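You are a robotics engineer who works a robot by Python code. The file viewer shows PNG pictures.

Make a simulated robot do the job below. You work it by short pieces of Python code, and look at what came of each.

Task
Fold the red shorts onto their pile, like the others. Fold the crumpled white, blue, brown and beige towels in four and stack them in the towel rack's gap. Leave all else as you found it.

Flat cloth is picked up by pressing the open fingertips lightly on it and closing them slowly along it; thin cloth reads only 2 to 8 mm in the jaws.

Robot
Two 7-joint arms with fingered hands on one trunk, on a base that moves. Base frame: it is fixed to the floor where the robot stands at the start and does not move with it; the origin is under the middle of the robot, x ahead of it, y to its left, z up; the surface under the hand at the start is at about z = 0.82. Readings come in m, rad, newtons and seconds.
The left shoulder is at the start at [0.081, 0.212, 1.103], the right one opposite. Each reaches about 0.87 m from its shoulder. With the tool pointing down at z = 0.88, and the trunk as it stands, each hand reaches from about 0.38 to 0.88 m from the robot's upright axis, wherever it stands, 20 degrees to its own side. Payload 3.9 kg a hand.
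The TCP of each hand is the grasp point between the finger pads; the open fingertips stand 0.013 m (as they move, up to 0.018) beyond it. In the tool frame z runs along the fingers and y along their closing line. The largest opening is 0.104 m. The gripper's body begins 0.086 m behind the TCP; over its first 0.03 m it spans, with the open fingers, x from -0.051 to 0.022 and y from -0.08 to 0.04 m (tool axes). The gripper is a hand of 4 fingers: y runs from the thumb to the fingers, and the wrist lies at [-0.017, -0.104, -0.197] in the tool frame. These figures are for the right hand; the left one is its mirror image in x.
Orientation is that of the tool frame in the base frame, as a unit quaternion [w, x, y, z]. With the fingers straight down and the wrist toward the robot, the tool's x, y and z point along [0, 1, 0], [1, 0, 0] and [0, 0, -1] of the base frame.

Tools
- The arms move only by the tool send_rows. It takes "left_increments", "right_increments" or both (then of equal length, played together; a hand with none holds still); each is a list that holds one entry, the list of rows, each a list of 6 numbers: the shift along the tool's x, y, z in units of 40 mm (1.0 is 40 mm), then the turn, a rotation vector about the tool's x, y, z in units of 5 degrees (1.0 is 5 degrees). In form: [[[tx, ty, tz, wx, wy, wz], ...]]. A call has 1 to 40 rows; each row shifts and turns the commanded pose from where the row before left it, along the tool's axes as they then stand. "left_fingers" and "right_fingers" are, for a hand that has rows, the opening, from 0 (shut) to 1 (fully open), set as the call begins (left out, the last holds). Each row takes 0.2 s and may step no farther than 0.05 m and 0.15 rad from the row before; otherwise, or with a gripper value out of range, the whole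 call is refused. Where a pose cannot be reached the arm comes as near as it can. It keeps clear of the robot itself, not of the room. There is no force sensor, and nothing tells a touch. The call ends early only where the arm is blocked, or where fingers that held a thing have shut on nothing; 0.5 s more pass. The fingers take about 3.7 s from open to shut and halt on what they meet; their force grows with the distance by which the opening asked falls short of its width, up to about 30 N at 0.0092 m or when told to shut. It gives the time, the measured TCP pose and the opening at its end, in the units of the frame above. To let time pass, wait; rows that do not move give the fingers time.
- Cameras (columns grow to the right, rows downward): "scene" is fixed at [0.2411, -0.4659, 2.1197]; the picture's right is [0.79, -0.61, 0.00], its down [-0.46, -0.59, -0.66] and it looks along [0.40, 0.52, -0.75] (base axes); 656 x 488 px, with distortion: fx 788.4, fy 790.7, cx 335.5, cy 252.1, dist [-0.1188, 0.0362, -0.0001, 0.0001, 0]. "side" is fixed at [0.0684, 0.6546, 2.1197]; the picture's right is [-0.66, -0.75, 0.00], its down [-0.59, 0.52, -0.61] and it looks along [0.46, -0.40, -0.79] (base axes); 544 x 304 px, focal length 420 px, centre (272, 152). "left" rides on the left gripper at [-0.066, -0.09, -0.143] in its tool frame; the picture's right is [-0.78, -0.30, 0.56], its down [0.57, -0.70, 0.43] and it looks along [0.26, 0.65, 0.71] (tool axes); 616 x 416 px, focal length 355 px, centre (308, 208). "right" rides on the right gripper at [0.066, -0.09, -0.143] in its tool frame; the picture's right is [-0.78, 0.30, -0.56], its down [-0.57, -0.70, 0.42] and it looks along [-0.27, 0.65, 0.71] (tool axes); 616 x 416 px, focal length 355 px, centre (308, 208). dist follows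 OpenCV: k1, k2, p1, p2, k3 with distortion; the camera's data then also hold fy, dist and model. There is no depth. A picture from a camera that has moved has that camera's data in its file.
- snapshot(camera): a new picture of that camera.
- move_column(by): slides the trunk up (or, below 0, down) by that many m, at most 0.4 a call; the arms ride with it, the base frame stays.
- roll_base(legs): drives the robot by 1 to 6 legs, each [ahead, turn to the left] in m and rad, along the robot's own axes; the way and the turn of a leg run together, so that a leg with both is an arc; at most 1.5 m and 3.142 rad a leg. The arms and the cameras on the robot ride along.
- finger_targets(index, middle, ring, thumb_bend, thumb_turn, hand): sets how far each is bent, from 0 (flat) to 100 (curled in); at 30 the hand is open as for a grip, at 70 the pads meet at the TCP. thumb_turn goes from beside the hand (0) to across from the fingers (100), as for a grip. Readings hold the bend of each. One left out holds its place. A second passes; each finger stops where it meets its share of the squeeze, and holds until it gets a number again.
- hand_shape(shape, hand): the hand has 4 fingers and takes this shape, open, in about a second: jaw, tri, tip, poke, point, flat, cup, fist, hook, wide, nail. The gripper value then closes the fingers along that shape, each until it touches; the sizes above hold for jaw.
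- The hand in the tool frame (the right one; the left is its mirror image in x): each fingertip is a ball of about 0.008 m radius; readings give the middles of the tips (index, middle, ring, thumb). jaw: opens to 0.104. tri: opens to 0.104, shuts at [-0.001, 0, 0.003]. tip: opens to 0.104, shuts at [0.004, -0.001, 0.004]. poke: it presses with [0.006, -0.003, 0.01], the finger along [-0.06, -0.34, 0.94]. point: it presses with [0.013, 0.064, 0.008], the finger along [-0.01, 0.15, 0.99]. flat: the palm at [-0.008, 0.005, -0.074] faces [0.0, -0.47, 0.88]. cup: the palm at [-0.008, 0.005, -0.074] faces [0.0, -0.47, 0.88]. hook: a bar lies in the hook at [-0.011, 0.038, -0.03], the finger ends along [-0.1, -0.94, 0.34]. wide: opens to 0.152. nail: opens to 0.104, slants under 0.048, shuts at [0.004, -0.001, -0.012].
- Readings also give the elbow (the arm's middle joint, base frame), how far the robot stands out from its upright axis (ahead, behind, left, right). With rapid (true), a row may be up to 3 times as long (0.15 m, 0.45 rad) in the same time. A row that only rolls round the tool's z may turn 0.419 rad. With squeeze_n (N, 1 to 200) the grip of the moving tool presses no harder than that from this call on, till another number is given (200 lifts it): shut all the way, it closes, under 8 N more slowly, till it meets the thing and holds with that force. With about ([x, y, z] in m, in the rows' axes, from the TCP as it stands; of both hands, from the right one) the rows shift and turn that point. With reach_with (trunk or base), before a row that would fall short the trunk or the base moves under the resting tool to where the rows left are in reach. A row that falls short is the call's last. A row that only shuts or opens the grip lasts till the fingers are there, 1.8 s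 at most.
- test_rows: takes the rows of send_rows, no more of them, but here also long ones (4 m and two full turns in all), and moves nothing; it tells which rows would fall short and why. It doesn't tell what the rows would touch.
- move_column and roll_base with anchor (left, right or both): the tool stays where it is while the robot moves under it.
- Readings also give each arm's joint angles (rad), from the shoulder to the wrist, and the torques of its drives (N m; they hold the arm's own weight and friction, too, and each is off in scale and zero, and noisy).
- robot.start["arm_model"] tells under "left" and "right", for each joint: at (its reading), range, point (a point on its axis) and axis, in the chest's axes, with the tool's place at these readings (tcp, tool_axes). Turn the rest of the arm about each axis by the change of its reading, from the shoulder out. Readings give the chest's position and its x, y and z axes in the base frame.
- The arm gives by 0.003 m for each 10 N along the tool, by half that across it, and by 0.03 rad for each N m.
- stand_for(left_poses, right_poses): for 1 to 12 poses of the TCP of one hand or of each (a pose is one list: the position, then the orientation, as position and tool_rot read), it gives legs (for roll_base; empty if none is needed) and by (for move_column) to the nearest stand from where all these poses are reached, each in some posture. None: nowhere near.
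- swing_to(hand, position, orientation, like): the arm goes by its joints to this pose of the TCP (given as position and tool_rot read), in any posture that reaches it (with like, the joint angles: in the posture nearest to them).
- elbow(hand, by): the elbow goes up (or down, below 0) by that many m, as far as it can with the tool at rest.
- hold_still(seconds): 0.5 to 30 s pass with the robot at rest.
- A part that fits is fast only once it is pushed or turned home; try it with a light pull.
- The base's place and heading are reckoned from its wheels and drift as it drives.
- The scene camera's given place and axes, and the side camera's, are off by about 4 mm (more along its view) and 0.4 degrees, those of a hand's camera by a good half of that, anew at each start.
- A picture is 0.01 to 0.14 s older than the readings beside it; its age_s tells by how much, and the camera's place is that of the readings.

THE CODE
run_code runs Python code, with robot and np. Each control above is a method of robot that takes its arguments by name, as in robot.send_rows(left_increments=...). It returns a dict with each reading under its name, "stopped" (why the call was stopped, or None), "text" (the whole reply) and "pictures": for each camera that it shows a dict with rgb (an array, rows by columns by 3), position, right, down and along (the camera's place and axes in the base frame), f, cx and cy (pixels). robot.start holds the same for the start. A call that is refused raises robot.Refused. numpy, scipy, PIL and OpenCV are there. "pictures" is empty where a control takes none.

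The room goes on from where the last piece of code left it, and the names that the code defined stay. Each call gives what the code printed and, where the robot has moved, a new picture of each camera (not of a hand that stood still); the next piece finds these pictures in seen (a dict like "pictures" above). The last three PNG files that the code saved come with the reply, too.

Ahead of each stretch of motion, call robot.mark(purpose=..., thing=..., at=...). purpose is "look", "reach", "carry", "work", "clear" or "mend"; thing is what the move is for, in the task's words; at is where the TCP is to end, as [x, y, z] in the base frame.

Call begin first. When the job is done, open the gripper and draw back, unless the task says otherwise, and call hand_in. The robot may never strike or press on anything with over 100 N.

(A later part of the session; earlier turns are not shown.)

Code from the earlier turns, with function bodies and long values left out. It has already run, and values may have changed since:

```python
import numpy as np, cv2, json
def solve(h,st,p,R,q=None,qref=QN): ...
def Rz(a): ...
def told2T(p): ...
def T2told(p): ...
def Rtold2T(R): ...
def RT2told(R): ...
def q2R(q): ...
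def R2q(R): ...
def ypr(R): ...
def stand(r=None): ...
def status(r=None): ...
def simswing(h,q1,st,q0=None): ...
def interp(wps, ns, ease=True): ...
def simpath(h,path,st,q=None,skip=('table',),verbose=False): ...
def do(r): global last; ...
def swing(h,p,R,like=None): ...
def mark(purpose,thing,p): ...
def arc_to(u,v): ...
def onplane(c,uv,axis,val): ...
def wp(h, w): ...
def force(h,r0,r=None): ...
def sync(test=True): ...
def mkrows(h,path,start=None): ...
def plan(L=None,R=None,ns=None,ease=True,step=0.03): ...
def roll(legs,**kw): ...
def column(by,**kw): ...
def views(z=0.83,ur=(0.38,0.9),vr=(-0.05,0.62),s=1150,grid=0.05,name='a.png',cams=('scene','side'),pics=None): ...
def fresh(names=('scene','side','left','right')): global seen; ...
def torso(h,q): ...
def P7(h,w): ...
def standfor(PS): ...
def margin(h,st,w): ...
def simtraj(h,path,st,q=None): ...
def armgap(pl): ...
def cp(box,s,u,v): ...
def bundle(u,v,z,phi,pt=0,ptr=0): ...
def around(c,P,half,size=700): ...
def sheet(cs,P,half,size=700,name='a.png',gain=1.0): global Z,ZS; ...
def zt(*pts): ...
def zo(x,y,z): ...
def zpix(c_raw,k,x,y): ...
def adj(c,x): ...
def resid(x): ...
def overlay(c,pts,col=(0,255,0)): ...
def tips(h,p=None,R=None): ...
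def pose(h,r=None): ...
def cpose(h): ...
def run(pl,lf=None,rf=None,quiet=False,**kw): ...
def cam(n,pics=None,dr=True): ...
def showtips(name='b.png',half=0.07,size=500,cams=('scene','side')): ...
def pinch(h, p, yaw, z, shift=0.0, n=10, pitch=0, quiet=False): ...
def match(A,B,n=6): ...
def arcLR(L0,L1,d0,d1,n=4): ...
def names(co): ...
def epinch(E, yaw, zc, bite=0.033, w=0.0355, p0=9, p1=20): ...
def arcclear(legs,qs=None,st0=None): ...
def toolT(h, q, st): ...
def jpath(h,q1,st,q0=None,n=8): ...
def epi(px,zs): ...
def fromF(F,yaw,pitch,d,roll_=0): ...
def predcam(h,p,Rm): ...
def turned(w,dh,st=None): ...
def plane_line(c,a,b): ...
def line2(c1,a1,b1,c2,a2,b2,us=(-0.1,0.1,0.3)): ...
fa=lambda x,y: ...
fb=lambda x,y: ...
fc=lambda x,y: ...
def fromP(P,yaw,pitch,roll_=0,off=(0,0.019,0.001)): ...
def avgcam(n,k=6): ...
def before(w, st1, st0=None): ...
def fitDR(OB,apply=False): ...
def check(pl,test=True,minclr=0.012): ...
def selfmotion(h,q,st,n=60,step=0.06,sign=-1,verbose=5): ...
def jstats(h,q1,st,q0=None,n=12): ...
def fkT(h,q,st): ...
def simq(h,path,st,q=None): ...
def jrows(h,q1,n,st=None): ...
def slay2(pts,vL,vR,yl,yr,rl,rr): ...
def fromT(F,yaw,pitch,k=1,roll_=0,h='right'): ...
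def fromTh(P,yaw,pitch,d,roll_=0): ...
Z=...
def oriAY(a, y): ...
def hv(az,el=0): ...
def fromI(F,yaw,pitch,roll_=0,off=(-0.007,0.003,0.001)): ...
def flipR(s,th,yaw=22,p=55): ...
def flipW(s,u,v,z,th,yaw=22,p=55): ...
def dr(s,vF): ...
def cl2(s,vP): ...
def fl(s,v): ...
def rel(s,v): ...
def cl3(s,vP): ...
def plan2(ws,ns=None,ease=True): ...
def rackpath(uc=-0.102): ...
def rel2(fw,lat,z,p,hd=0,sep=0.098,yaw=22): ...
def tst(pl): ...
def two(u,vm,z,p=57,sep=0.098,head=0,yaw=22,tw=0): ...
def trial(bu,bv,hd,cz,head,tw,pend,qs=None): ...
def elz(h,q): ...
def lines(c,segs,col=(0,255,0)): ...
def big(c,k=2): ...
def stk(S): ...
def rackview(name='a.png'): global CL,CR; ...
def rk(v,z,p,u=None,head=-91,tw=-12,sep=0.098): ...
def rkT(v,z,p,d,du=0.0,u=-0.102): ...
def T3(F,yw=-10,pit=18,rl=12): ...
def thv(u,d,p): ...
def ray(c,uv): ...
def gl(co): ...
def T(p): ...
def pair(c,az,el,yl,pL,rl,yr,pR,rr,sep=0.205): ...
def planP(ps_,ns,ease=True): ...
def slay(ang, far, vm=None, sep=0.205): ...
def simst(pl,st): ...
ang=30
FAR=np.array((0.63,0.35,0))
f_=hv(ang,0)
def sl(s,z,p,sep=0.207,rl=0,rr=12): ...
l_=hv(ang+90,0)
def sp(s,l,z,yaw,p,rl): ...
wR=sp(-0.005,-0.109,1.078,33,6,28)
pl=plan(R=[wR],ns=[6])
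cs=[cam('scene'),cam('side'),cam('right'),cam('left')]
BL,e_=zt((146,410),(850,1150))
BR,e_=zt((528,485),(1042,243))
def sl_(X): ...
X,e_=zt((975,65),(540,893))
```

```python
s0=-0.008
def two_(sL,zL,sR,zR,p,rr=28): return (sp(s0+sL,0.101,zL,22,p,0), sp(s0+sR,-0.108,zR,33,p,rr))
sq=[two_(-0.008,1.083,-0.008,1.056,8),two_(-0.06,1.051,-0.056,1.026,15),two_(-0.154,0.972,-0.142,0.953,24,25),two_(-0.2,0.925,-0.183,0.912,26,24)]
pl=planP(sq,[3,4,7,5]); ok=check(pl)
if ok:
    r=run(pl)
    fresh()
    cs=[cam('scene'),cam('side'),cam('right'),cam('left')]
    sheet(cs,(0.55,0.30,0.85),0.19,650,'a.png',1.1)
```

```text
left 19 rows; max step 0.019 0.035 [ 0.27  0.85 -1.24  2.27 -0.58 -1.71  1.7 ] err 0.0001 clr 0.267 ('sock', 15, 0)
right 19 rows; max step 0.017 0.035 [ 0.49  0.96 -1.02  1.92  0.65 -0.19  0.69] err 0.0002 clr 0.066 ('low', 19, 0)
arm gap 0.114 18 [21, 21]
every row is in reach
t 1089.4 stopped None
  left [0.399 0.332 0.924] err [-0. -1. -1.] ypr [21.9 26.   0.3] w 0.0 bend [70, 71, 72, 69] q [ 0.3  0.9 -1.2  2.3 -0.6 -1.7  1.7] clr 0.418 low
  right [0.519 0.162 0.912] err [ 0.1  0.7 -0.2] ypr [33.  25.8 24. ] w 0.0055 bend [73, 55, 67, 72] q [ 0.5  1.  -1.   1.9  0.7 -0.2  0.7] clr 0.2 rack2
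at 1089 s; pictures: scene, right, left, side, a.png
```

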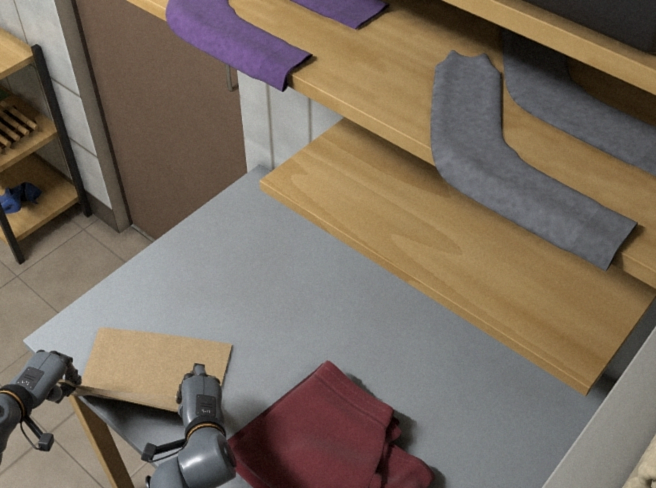

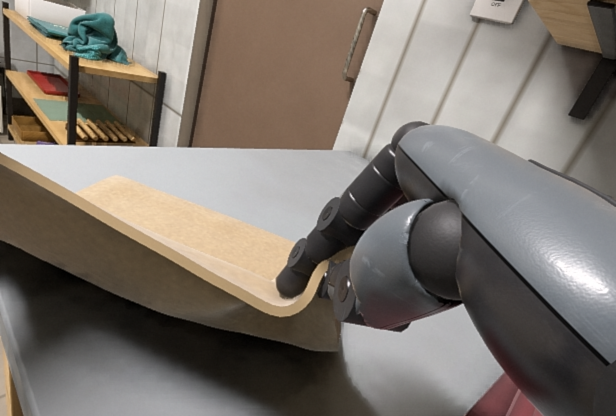

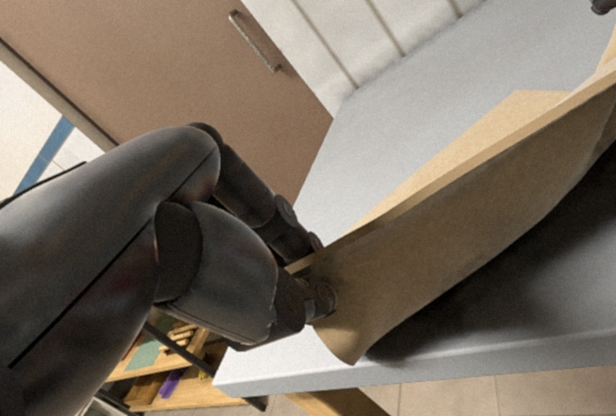

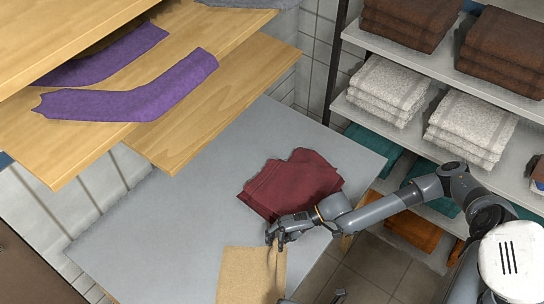

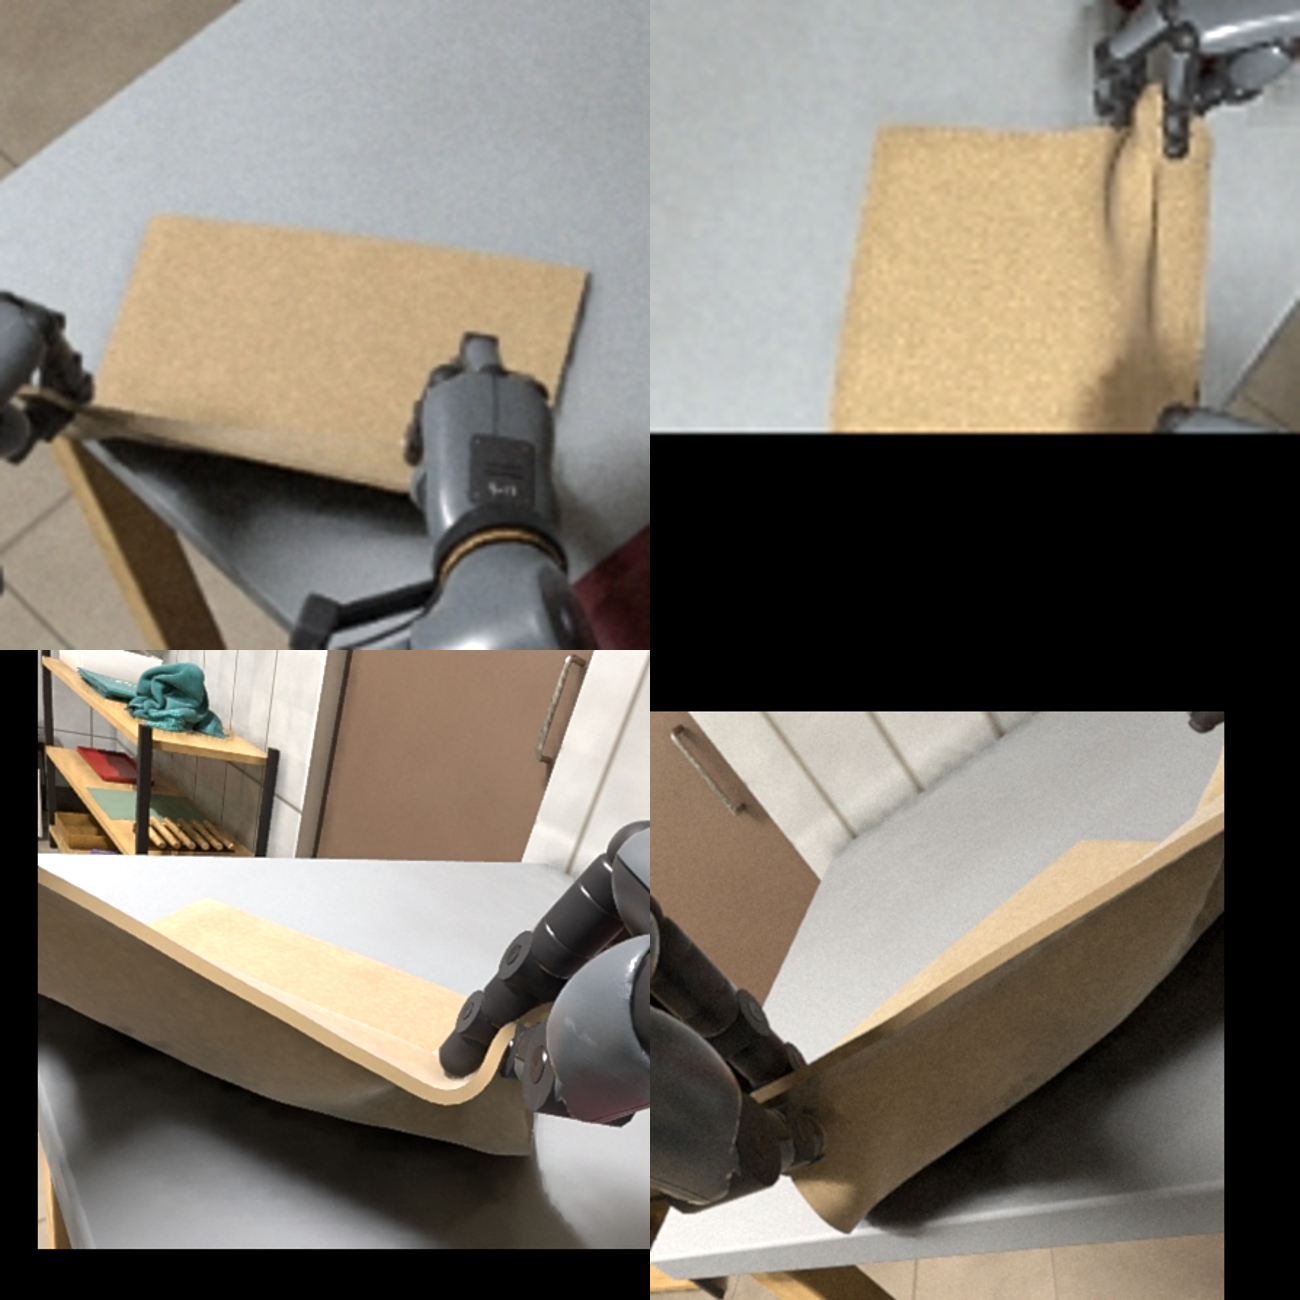

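```python
FL=zo(155,215,0.825); FR=zo(586,269,0.825)
print(FL,FR,sl_(FL),sl_(FR),np.linalg.norm(FL-FR))
print(zt((155,215),(207,899)), zt((586,269),(879,127)), zt((586,269),(1080,840)))
print('left side',sl_(zo(105,365,0.825)),'right side',sl_(zo(557,390,0.825)), sl_(zo(1060,131,0.825)))
```

```text
[0.542 0.462 0.825] [0.691 0.23  0.825] [-0.02   0.141  0.825] [-0.008 -0.134  0.825] 0.27549392007810264
(array([0.547, 0.465, 0.82 ]), array([0.003, 0.003])) (array([0.69 , 0.23 , 0.826]), array([0., 0.])) (array([0.689, 0.228, 0.831]), array([0.002, 0.002]))
left side [-0.13   0.13   0.825] right side [-0.094 -0.14   0.825] [-0.122 -0.145  0.825]
at 1089 s; pictures: none, as the robot has not moved
```

```python
def two_(sL,lL,zL,sR,zR,p,rr=24): return (sp(sL,lL,zL,25,p,0), sp(sR,lL-0.209,zR,34,p,rr))
sq=[two_(-0.168,0.106,0.94,-0.155,0.927,12),two_(-0.112,0.112,0.911,-0.112,0.90,1),two_(-0.056,0.117,0.858,-0.072,0.861,-7)]
pl=planP(sq,[4,5,7]); ok=check(pl)
if ok:
    r=run(pl)
    fresh()
    cs=[avgcam('scene',4),avgcam('side',4),avgcam('right',4),avgcam('left',4)]
    sheet(cs,(0.57,0.32,0.84),0.18,700,'a.png',1.1)
```

```text
left 16 rows; max step 0.014 0.073 [ 0.39  0.83 -0.76  1.87  0.36 -1.39  1.32] err 0.0002 clr 0.338 ('low', 21, 15)
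right 16 rows; max step 0.011 0.072 [ 1.14  0.47 -1.3   1.11  1.58 -0.7   0.29] err 0.0001 clr 0.184 ('low', 15, 15)
arm gap 0.098 15 [21, 21]
every row is in reach
t 1093.0 stopped None
  left [0.524 0.422 0.858] err [ 1.  -1.3 -0.3] ypr [24.7 -7.2  0. ] w 0.0 bend [70, 71, 72, 69] q [ 0.4  0.8 -0.8  1.8  0.4 -1.4  1.3] clr 0.331 low
  right [0.615 0.235 0.861] err [1.  1.  0.1] ypr [34.  -6.8 24.1] w 0.0055 bend [73, 55, 67, 72] q [ 1.1  0.5 -1.3  1.1  1.6 -0.7  0.3] clr 0.184 low
at 1093 s; pictures: scene, right, left, side, a.png
```

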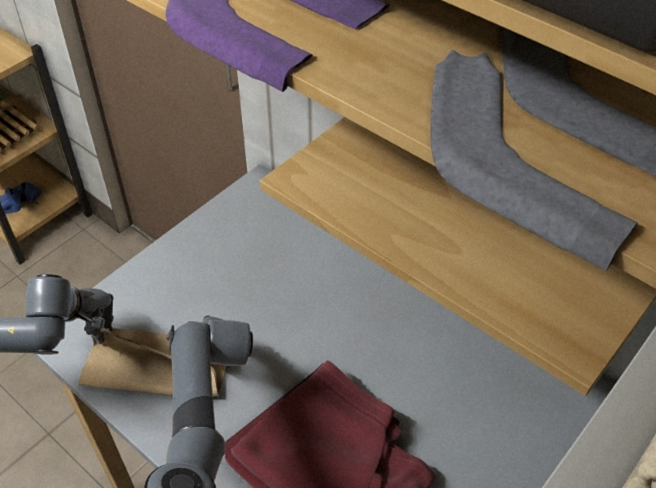

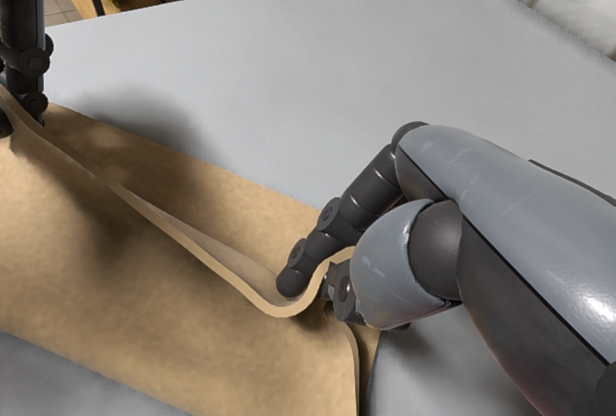

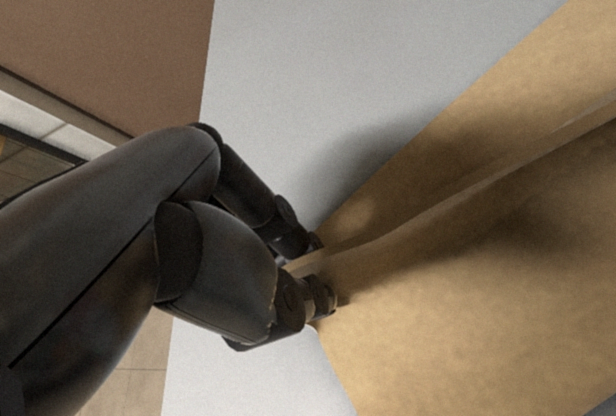

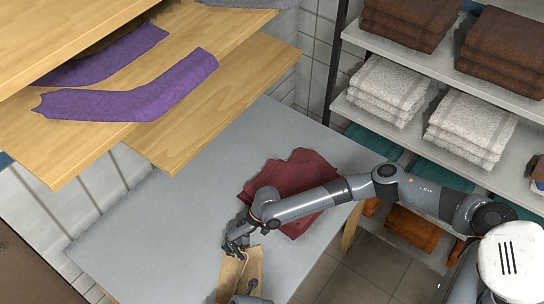

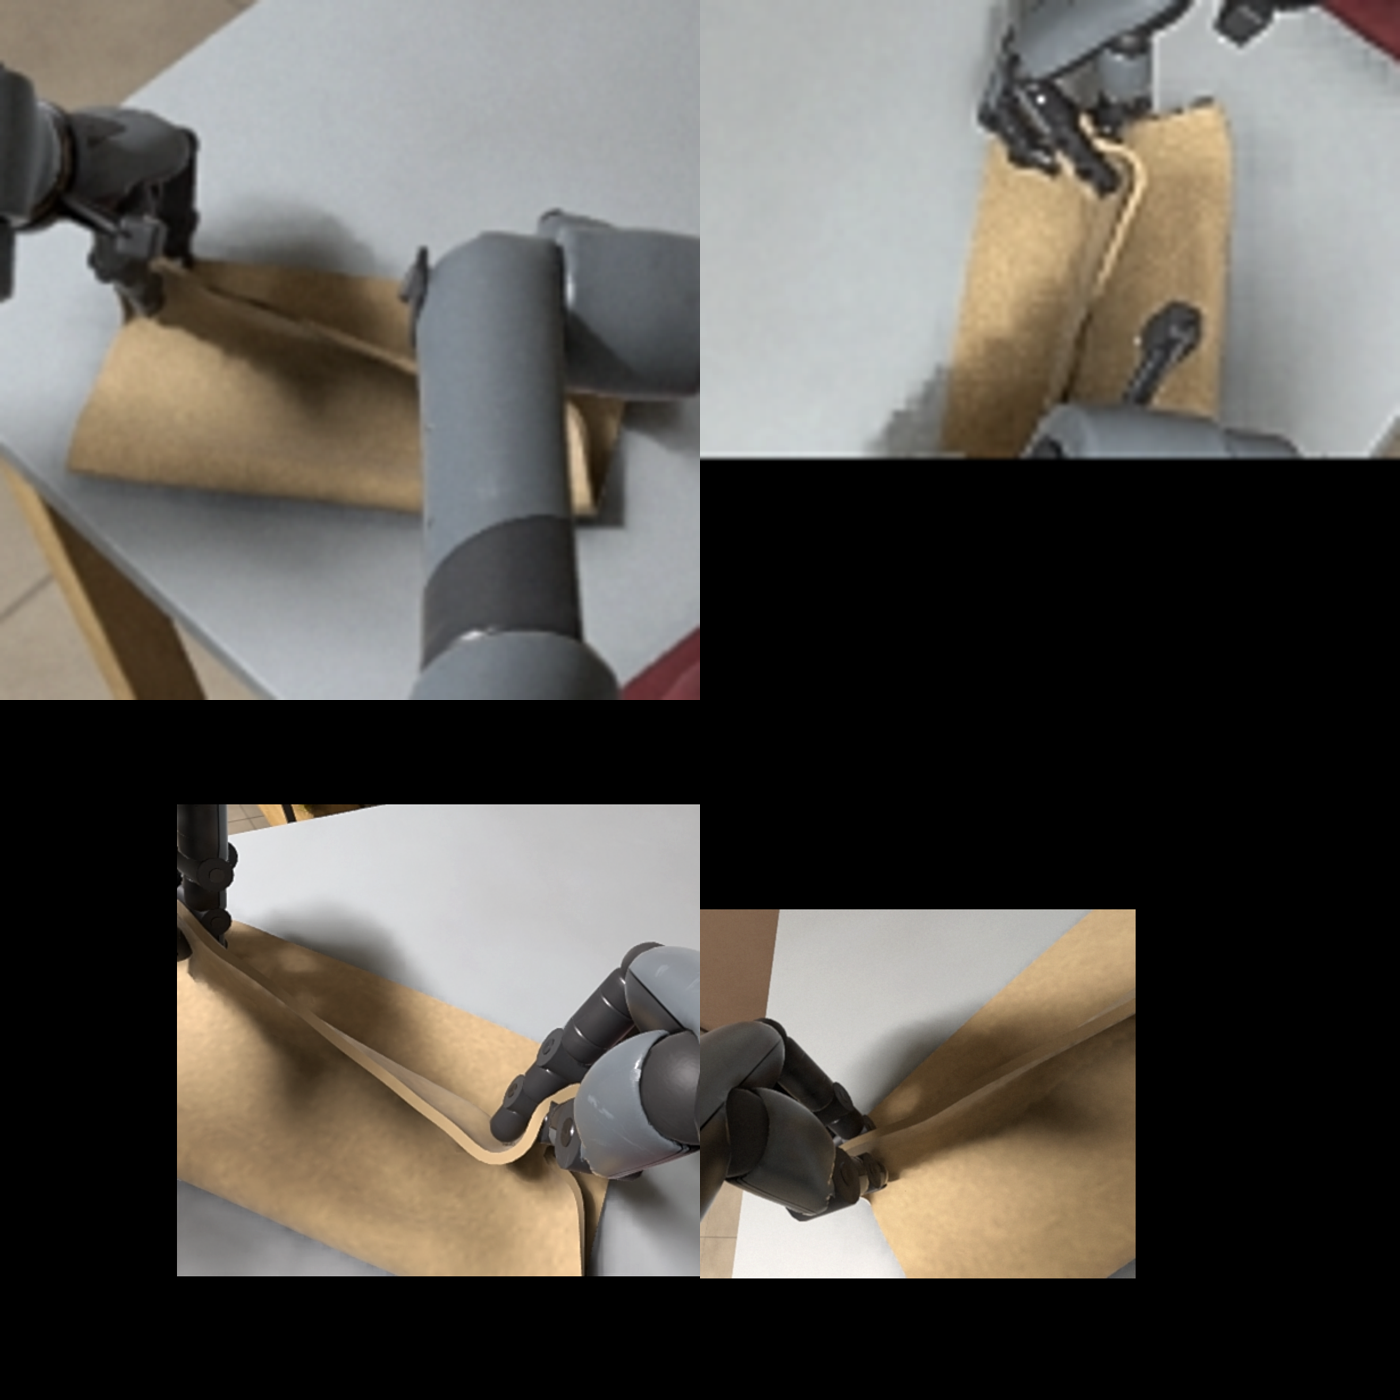

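```python
X,e_=zt((590,515),(1222,105)); print('fold R',sl_(X),e_)
for z_ in (0.835,0.845):
    print(z_,'fold L',sl_(zo(68,470,z_)),'mid',sl_(zo(300,500,z_)),'R',sl_(zo(590,515,z_)),'side',sl_(zo(1220,400,z_)),sl_(zo(1230,170,z_)),'Rcam',sl_(zo(180,1180,z_)),sl_(zo(400,1275,z_)),'Lcam',sl_(zo(1110,1275,z_)))
for z_ in (0.845,0.855,0.865):
    print(z_,'top layer R edge scene',sl_(zo(575,405,z_)),'Rcam',sl_(zo(580,1200,z_)),sl_(zo(584,1270,z_)),'side',sl_(zo(1130,122,z_)),'L edge scene',sl_(zo(120,325,z_)),'Lcam',sl_(zo(905,1275,z_)),sl_(zo(868,1203,z_)))
print('low R edge',sl_(zo(622,410,0.825)),sl_(zo(606,1185,0.825)),sl_(zo(594,1270,0.825)))
print('far',sl_(zo(230,258,0.825)),sl_(zo(400,280,0.825)),sl_(zo(985,150,0.825)))
```

```text
fold R [-0.134 -0.143  0.838] [0.002 0.002]
0.835 fold L [-0.161  0.127  0.835] mid [-0.154  0.004  0.835] R [-0.135 -0.141  0.835] side [-0.151  0.015  0.835] [-0.141 -0.109  0.835] Rcam [-0.148  0.029  0.835] [-0.143 -0.072  0.835] Lcam [-0.154  0.056  0.835]
0.845 fold L [-0.166  0.122  0.845] mid [-0.16   0.001  0.845] R [-0.14  -0.144  0.845] side [-0.152  0.018  0.845] [-0.141 -0.105  0.845] Rcam [-0.148  0.022  0.845] [-0.143 -0.073  0.845] Lcam [-0.153  0.056  0.845]
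0.845 top layer R edge scene [-0.079 -0.119  0.845] Rcam [-0.088 -0.129  0.845] [-0.113 -0.14   0.845] side [-0.084 -0.126  0.845] L edge scene [-0.078  0.129  0.845] Lcam [-0.115  0.131  0.845] [-0.074  0.132  0.845]
0.855 top layer R edge scene [-0.085 -0.122  0.855] Rcam [-0.091 -0.128  0.855] [-0.115 -0.137  0.855] side [-0.085 -0.121  0.855] L edge scene [-0.084  0.124  0.855] Lcam [-0.116  0.127  0.855] [-0.078  0.127  0.855]
0.865 top layer R edge scene [-0.091 -0.125  0.865] Rcam [-0.094 -0.126  0.865] [-0.116 -0.135  0.865] side [-0.086 -0.117  0.865] L edge scene [-0.09   0.119  0.865] Lcam [-0.117  0.122  0.865] [-0.082  0.122  0.865]
low R edge [-0.066 -0.138  0.825] [-0.069 -0.143  0.825] [-0.108 -0.149  0.825]
far [-0.013  0.097  0.825] [-0.009  0.001  0.825] [-0.006 -0.11   0.825]
at 1093 s; pictures: none, as the robot has not moved
```

```python
a_=(sp(-0.046,0.117,0.856,25,-8,0), sp(-0.081,-0.092,0.857,34,-8,22))
pl=planP([a_],[4]); r=run(pl,quiet=True)
fresh()
cs=[cam('scene'),cam('side'),cam('right'),cam('left')]
sheet(cs,(0.57,0.32,0.84),0.18,700,'a.png',1.1)
```

```text
at 1094 s; pictures: scene, right, left, side, a.png
```

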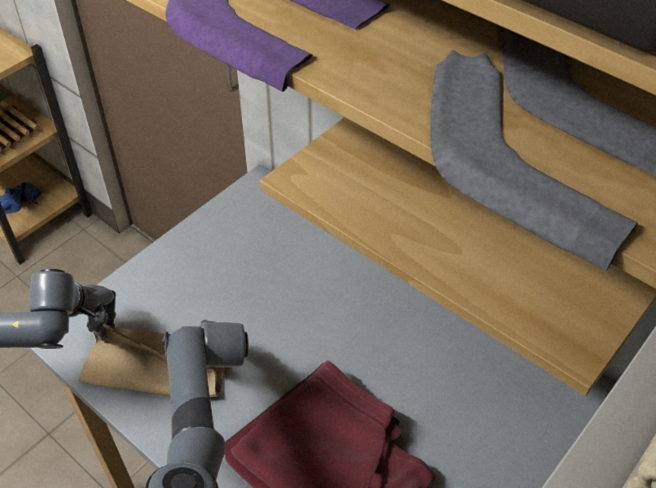

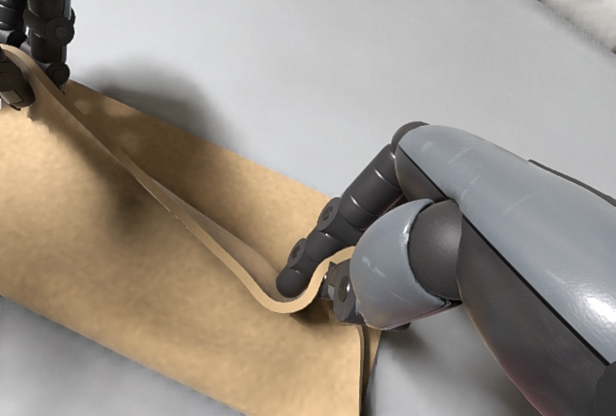

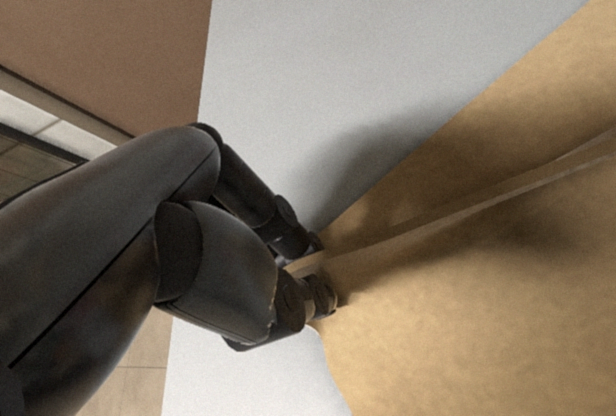

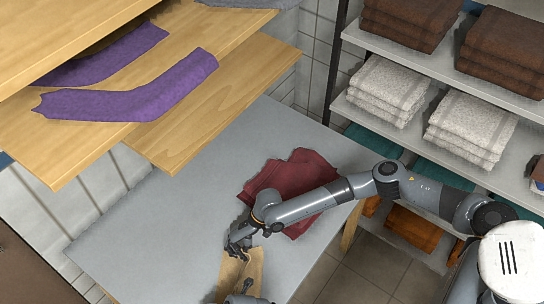

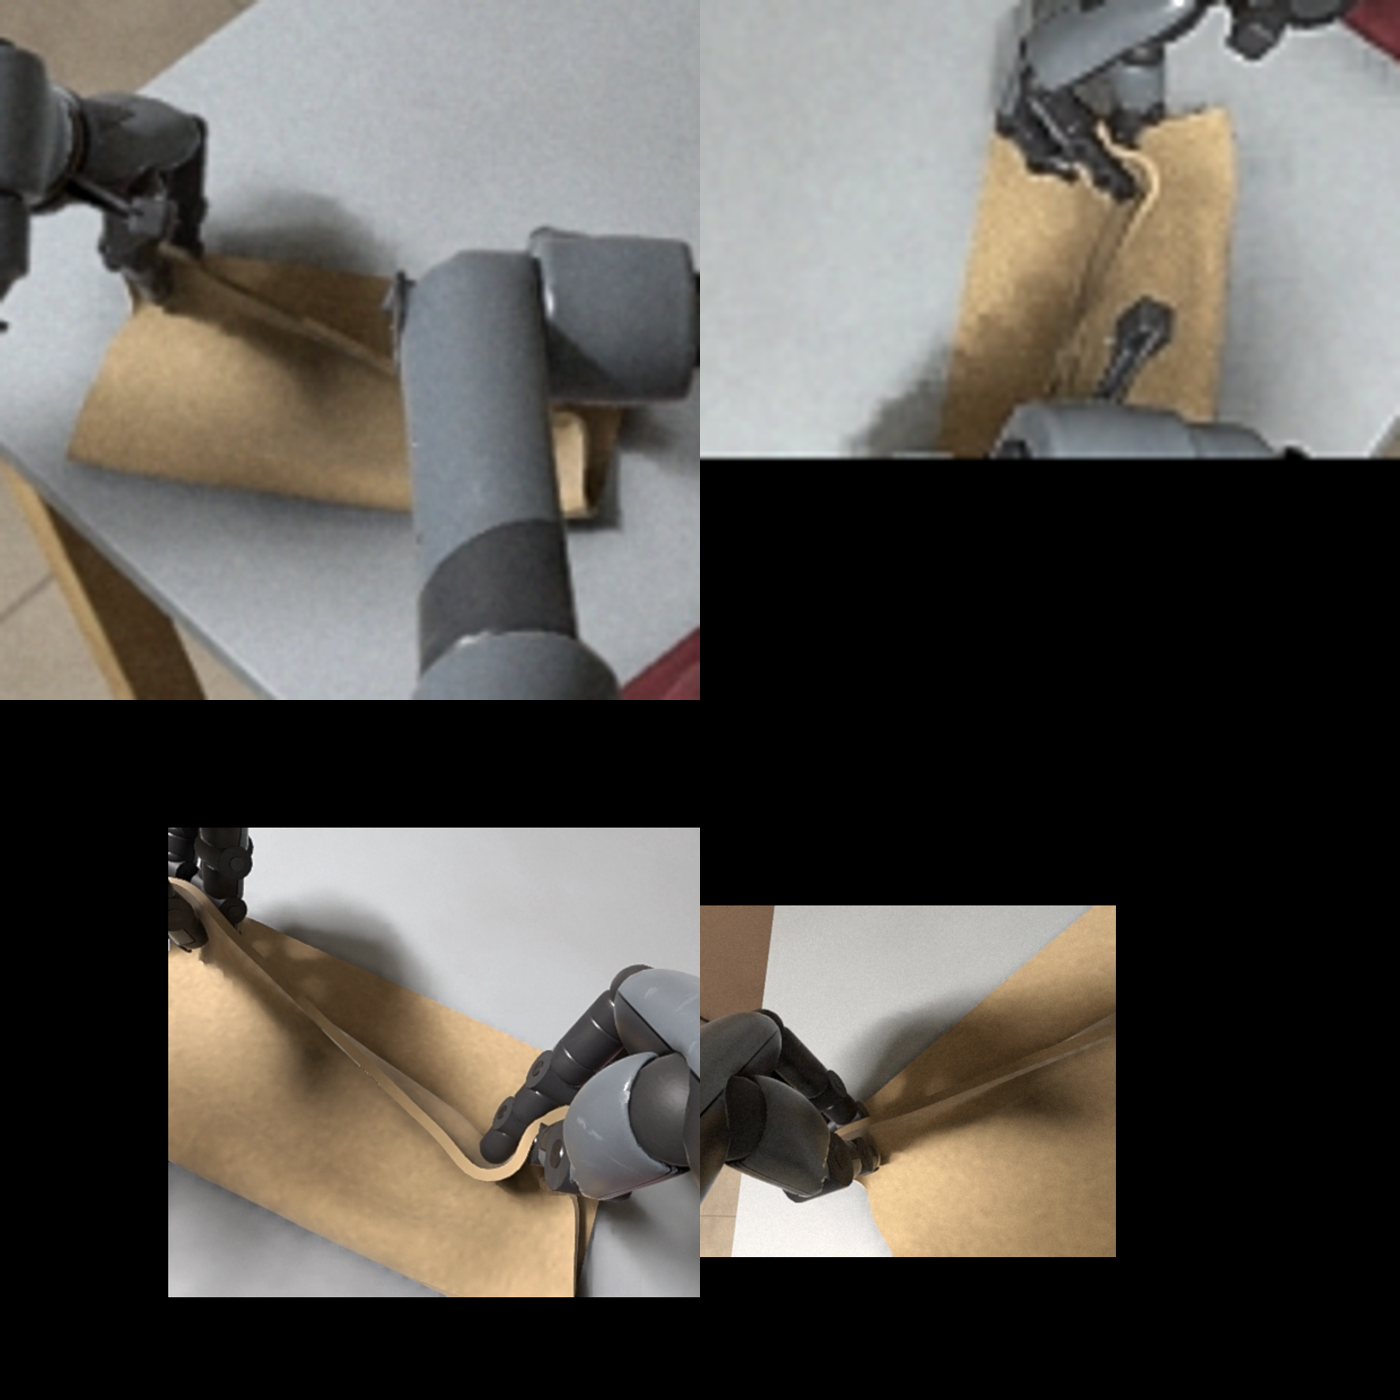

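```python
b_=(sp(-0.026,0.117,0.858,25,-6,0), sp(-0.052,-0.096,0.862,34,-6,18))
c_=(sp(-0.005,0.117,0.885,22,0,0), sp(-0.015,-0.10,0.885,36,0,10))
d_=(sp(-0.005,0.117,0.93,15,5,0), sp(-0.005,-0.10,0.93,38,5,4))
pl=planP([b_,c_,d_],[7,4,3]); ok=check(pl,test=False)
mark('clear','beige towel',d_[1][:3])
r=run(pl,lf=0.4,rf=0.3)
fresh()
cs=[avgcam('scene',4),avgcam('side',4),avgcam('right',4),avgcam('left',4)]
sheet(cs,(0.57,0.32,0.84),0.18,700,'a.png',1.1)
```

```text
left 14 rows; max step 0.019 0.062 [ 0.43  0.97 -0.72  1.94  0.33 -1.24  1.2 ] err 0.0002 clr 0.304 ('low', 20, 13)
right 14 rows; max step 0.019 0.054 [ 1.3   0.45 -1.44  1.14  1.19 -0.59  0.49] err 0.0001 clr 0.139 ('low', 18, 13)
arm gap 0.078 10 [21, 21]
t 1097.5 stopped None
  left [0.568 0.448 0.93 ] err [ 0.6 -0.9 -0.4] ypr [14.9  4.9 -0.1] w 0.0406 bend [54, 54, 54, 55] q [ 0.4  1.  -0.7  1.9  0.3 -1.2  1.2] clr 0.301 low
  right [0.676 0.261 0.929] err [ 0.8  0.3 -0.5] ypr [38.   5.   3.8] w 0.0464 bend [52, 52, 53, 52] q [ 1.3  0.4 -1.4  1.1  1.2 -0.6  0.5] clr 0.139 low
at 1097 s; pictures: scene, right, left, side, a.png
```

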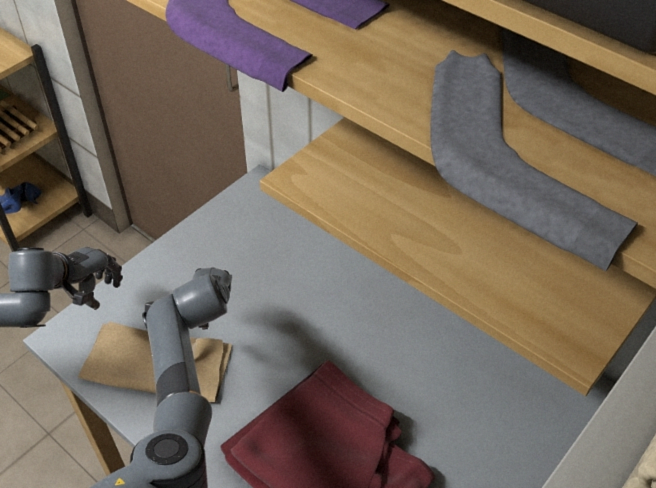

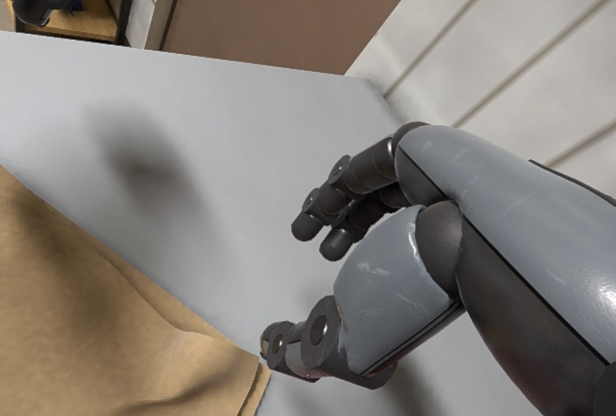

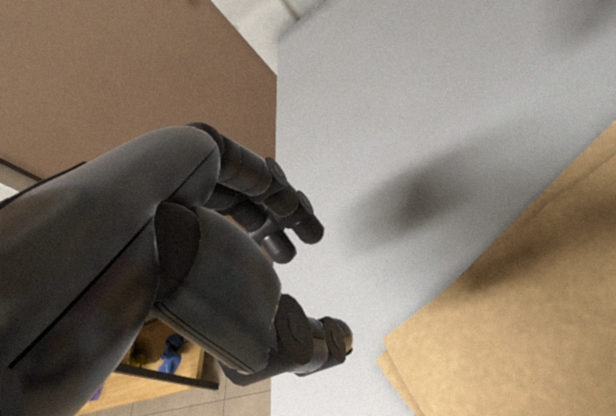

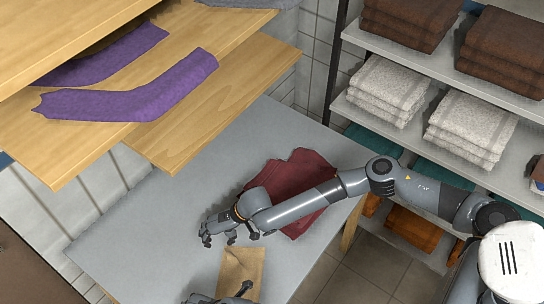

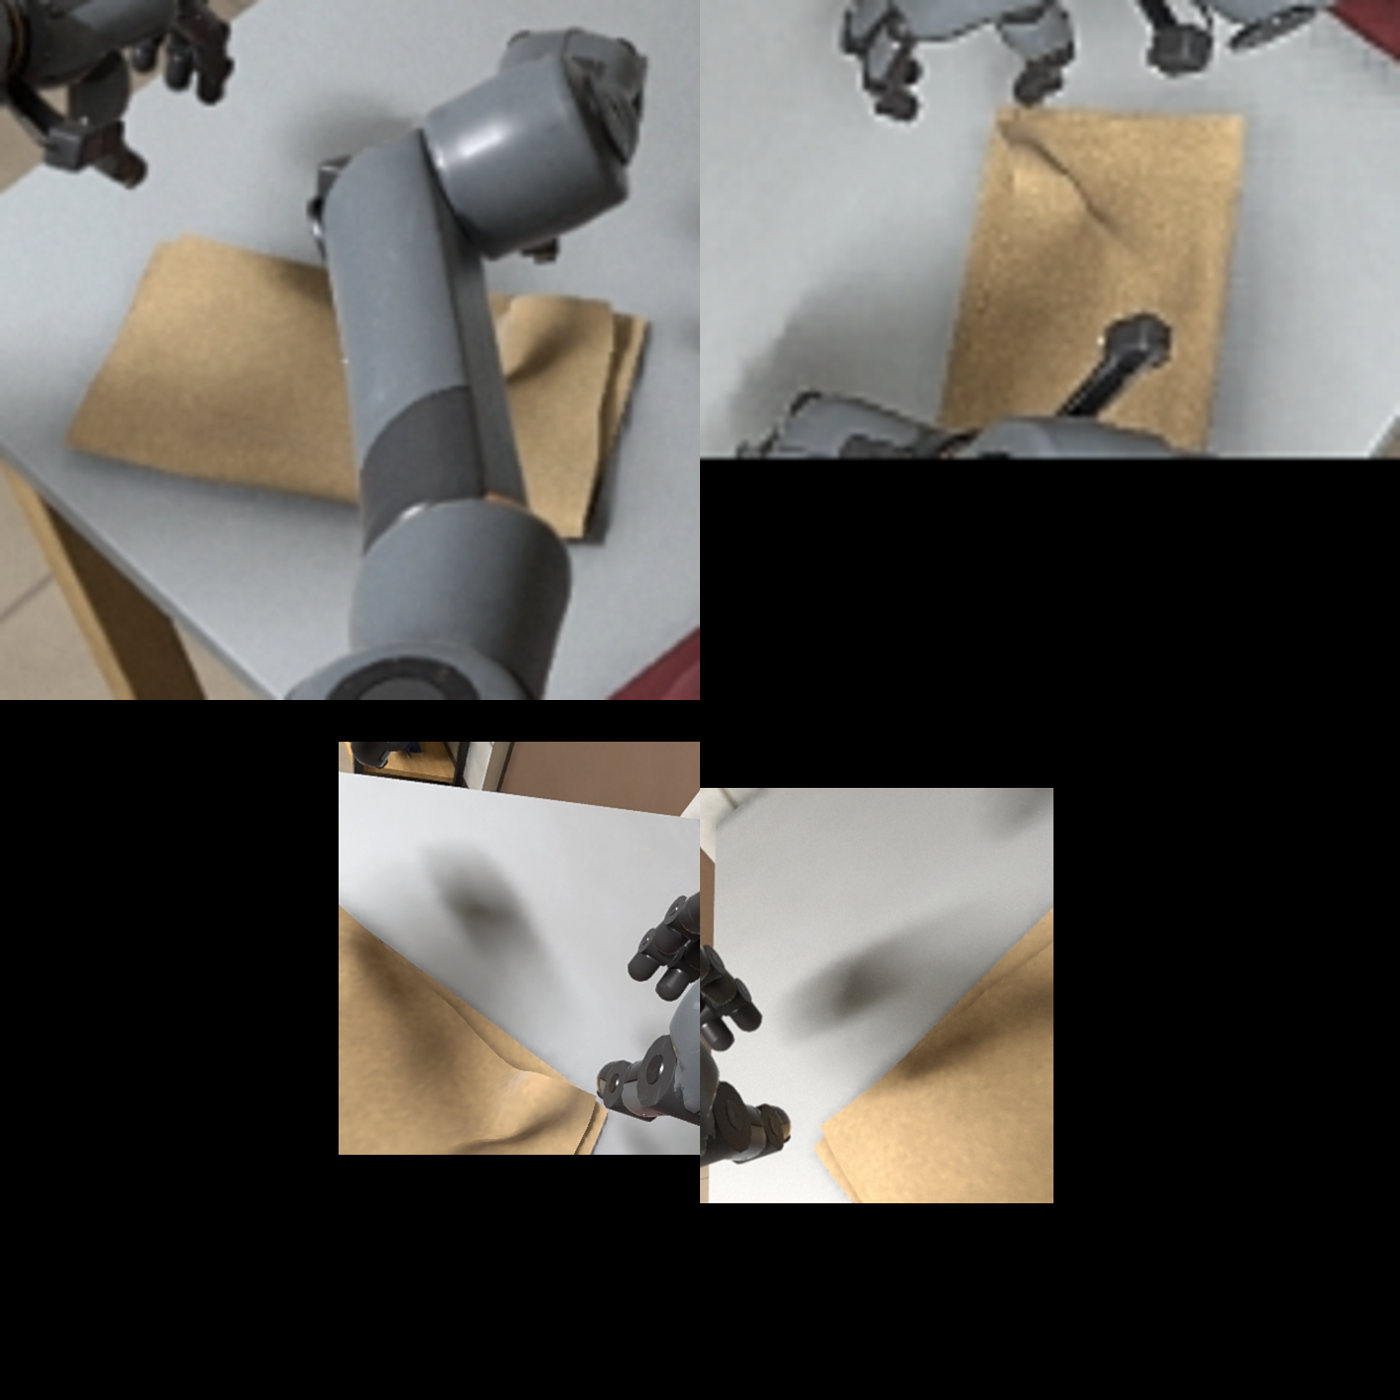

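```python
K={}
K['foldL']=zo(67,442,0.83); K['foldR']=zo(582,537,0.83); K['lowL']=zo(160,243,0.825); K['topL']=zo(183,234,0.83); K['lowR']=zo(646,316,0.825); K['topR']=zo(609,301,0.832)
for k_,X in K.items(): print(k_,X,sl_(X))
print('side',zo(1243,117,0.83),zo(998,108,0.825),zo(1208,445,0.83))
print('Lcam',zo(817,1147,0.825),zo(823,1125,0.83))
print('wrinkle',zt((520,297),(1017,170)),zt((520,297),(527,1072)), zo(1120,235,0.832))
```

```text
foldL [0.438 0.397 0.83 ] [-0.143  0.137  0.83 ]
foldR [0.575 0.157 0.83 ] [-0.145 -0.14   0.83 ]
lowL [0.552 0.464 0.825] [-0.011  0.138  0.825]
topL [0.562 0.455 0.83 ] [-0.006  0.125  0.83 ]
lowR [0.692 0.23  0.825] [-0.006 -0.134  0.825]
topR [0.683 0.248 0.832] [-0.005 -0.115  0.832]
side [0.577 0.155 0.83 ] [0.69  0.229 0.825] [0.484 0.307 0.83 ]
Lcam [0.552 0.464 0.825] [0.564 0.455 0.83 ]
wrinkle (array([0.641, 0.263, 0.869]), array([0.002, 0.002])) (array([0.642, 0.27 , 0.858]), array([0.001, 0.001])) [0.588 0.248 0.832]
at 1097 s; pictures: none, as the robot has not moved
```

```python
def SL(s,l,z): X=FAR+f_*s+l_*l; return (X[0],X[1],z)
dL=0.056
La=fromF(SL(-0.045,0.085,0.915),-15,-2,dL)
Lb=fromF(SL(-0.055,0.02,0.868),-52,-8,dL)
Lc=fromF(SL(-0.056,-0.02,0.8425),-60,-8,dL)
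Ld=fromF(SL(-0.052,-0.135,0.8425),-60,-8,dL)
Le=fromF(SL(-0.054,-0.14,0.875),-60,-6,dL)
Ra=(0.58,0.16,0.975,32,15,0); Rb=(0.46,0.10,0.975,26,30,0); Rc=(0.40,0.085,0.955,24,38,0); Rd=(0.375,0.08,0.93,22,45,0)
pl=plan(L=[La,Lb,Lc,Ld,Le],R=[Ra,Rb,Rc,Rd,Rd],ns=[7,7,3,10,3]); ok=check(pl)
```

```text
left 30 rows; max step 0.018 0.105 [ 1.04  0.47 -1.01  1.13  1.29 -0.99 -0.35] err 0.0001 clr 0.166 ('low', 15, 29)
right 30 rows; max step 0.026 0.055 [-0.12  1.21 -0.95  2.2  -1.39 -0.71  2.13] err 0.0002 clr 0.127 ('rack2', 5, 14)
arm gap 0.089 0 [21, 21]
every row is in reach
at 1097 s; pictures: scene, side
```

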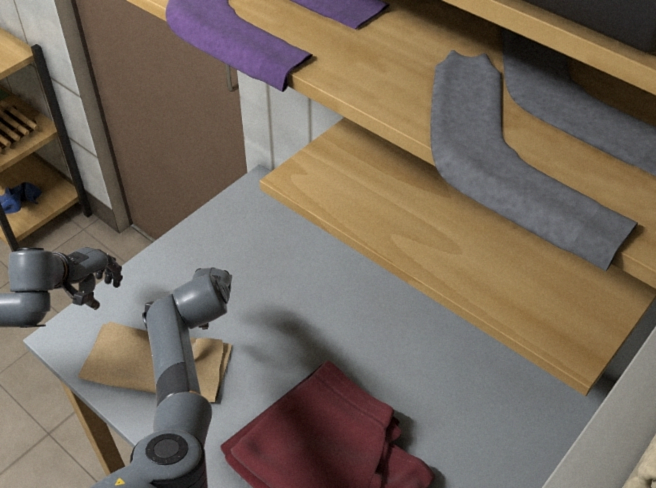

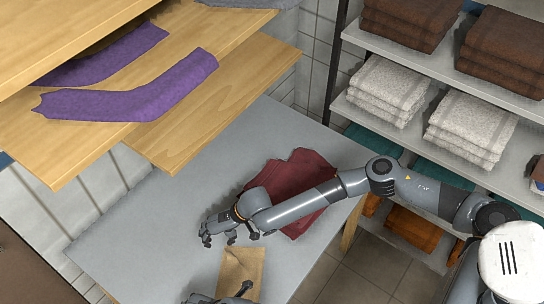

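```python
mark('work','beige towel',Le[:3])
r=run(pl,rf=0.493)
fresh()
cs=[avgcam('scene',4),avgcam('side',4),avgcam('right',4),avgcam('left',4)]
sheet(cs,(0.57,0.30,0.84),0.18,700,'a.png',1.1)
```

```text
t 1103.9 stopped None
  left [0.64  0.225 0.882] err [ 0.6 -0.8  0.4] ypr [-60.2  -5.9   0.3] w 0.0406 bend [54, 54, 54, 55] q [ 1.   0.5 -1.   1.1  1.3 -1.  -0.4] clr 0.161 low
  right [0.376 0.08  0.93 ] err [ 0.6  0.4 -0.1] ypr [22.1 45.  -0.2] w 0.0729 bend [41, 41, 42, 42] q [-0.1  1.2 -0.9  2.2 -1.4 -0.7  2.1] clr 0.147 rack2
at 1104 s; pictures: scene, right, left, side, a.png
```

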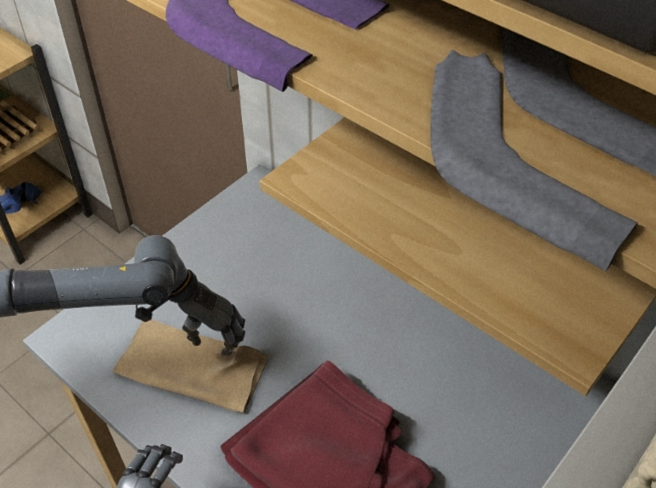

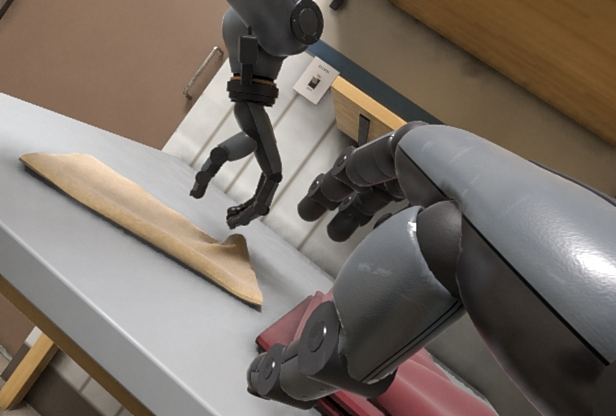

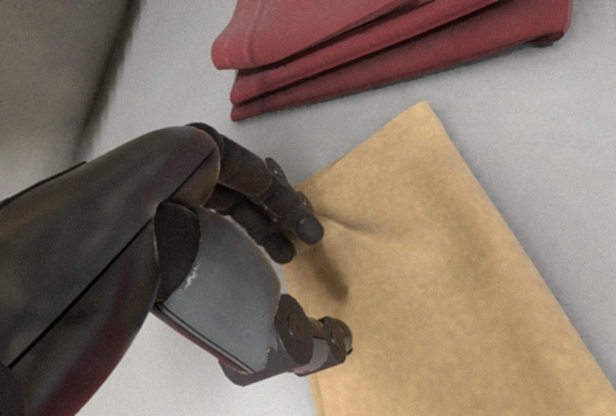

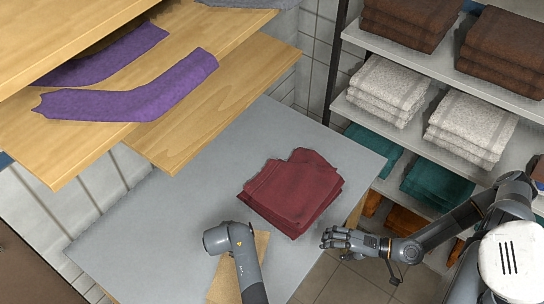

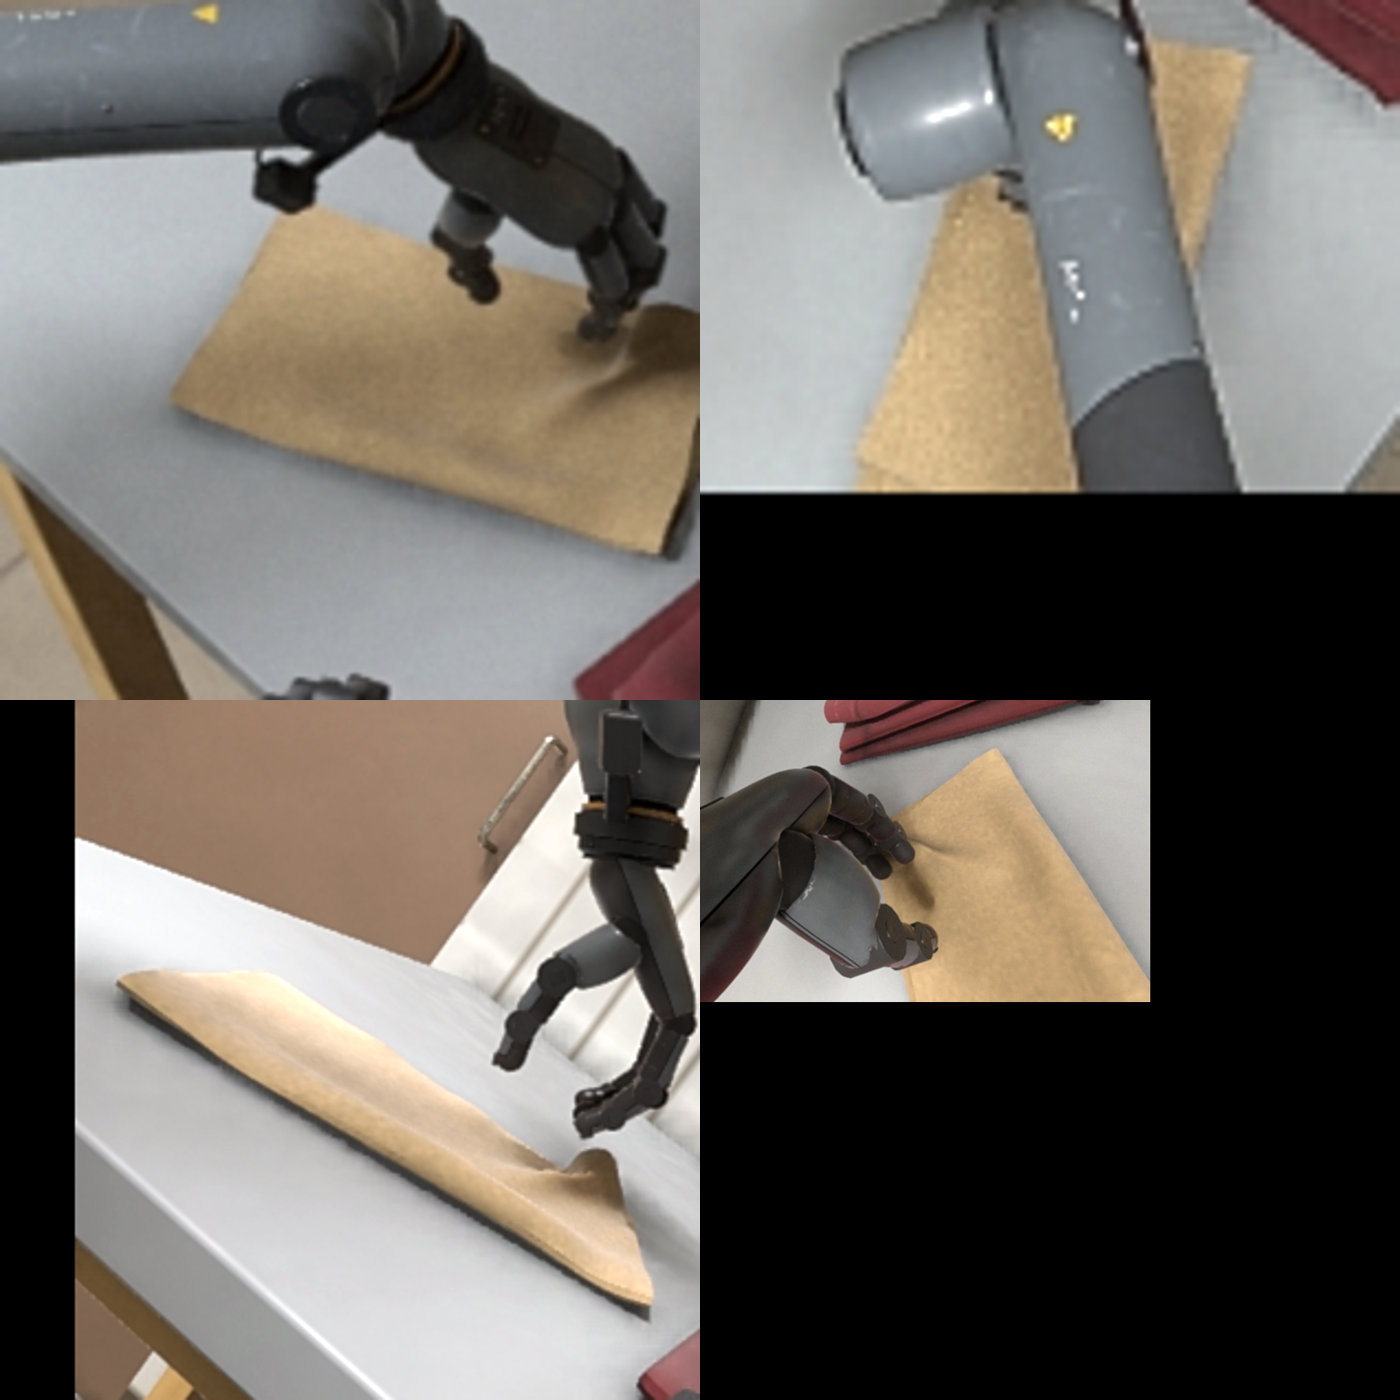

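```python
cs=[avgcam('scene',6),avgcam('side',6),avgcam('right',6),avgcam('left',6)]
sheet(cs,(0.56,0.39,0.83),0.09,500,'b.png',1.1)
print(zo(250,250,0.83))
ZB=list(Z)
sheet(cs,(0.66,0.19,0.84),0.09,700,'a.png',1.2)
```

```text
[0.56  0.393 0.83 ]
at 1104 s; pictures: b.png, a.png
```

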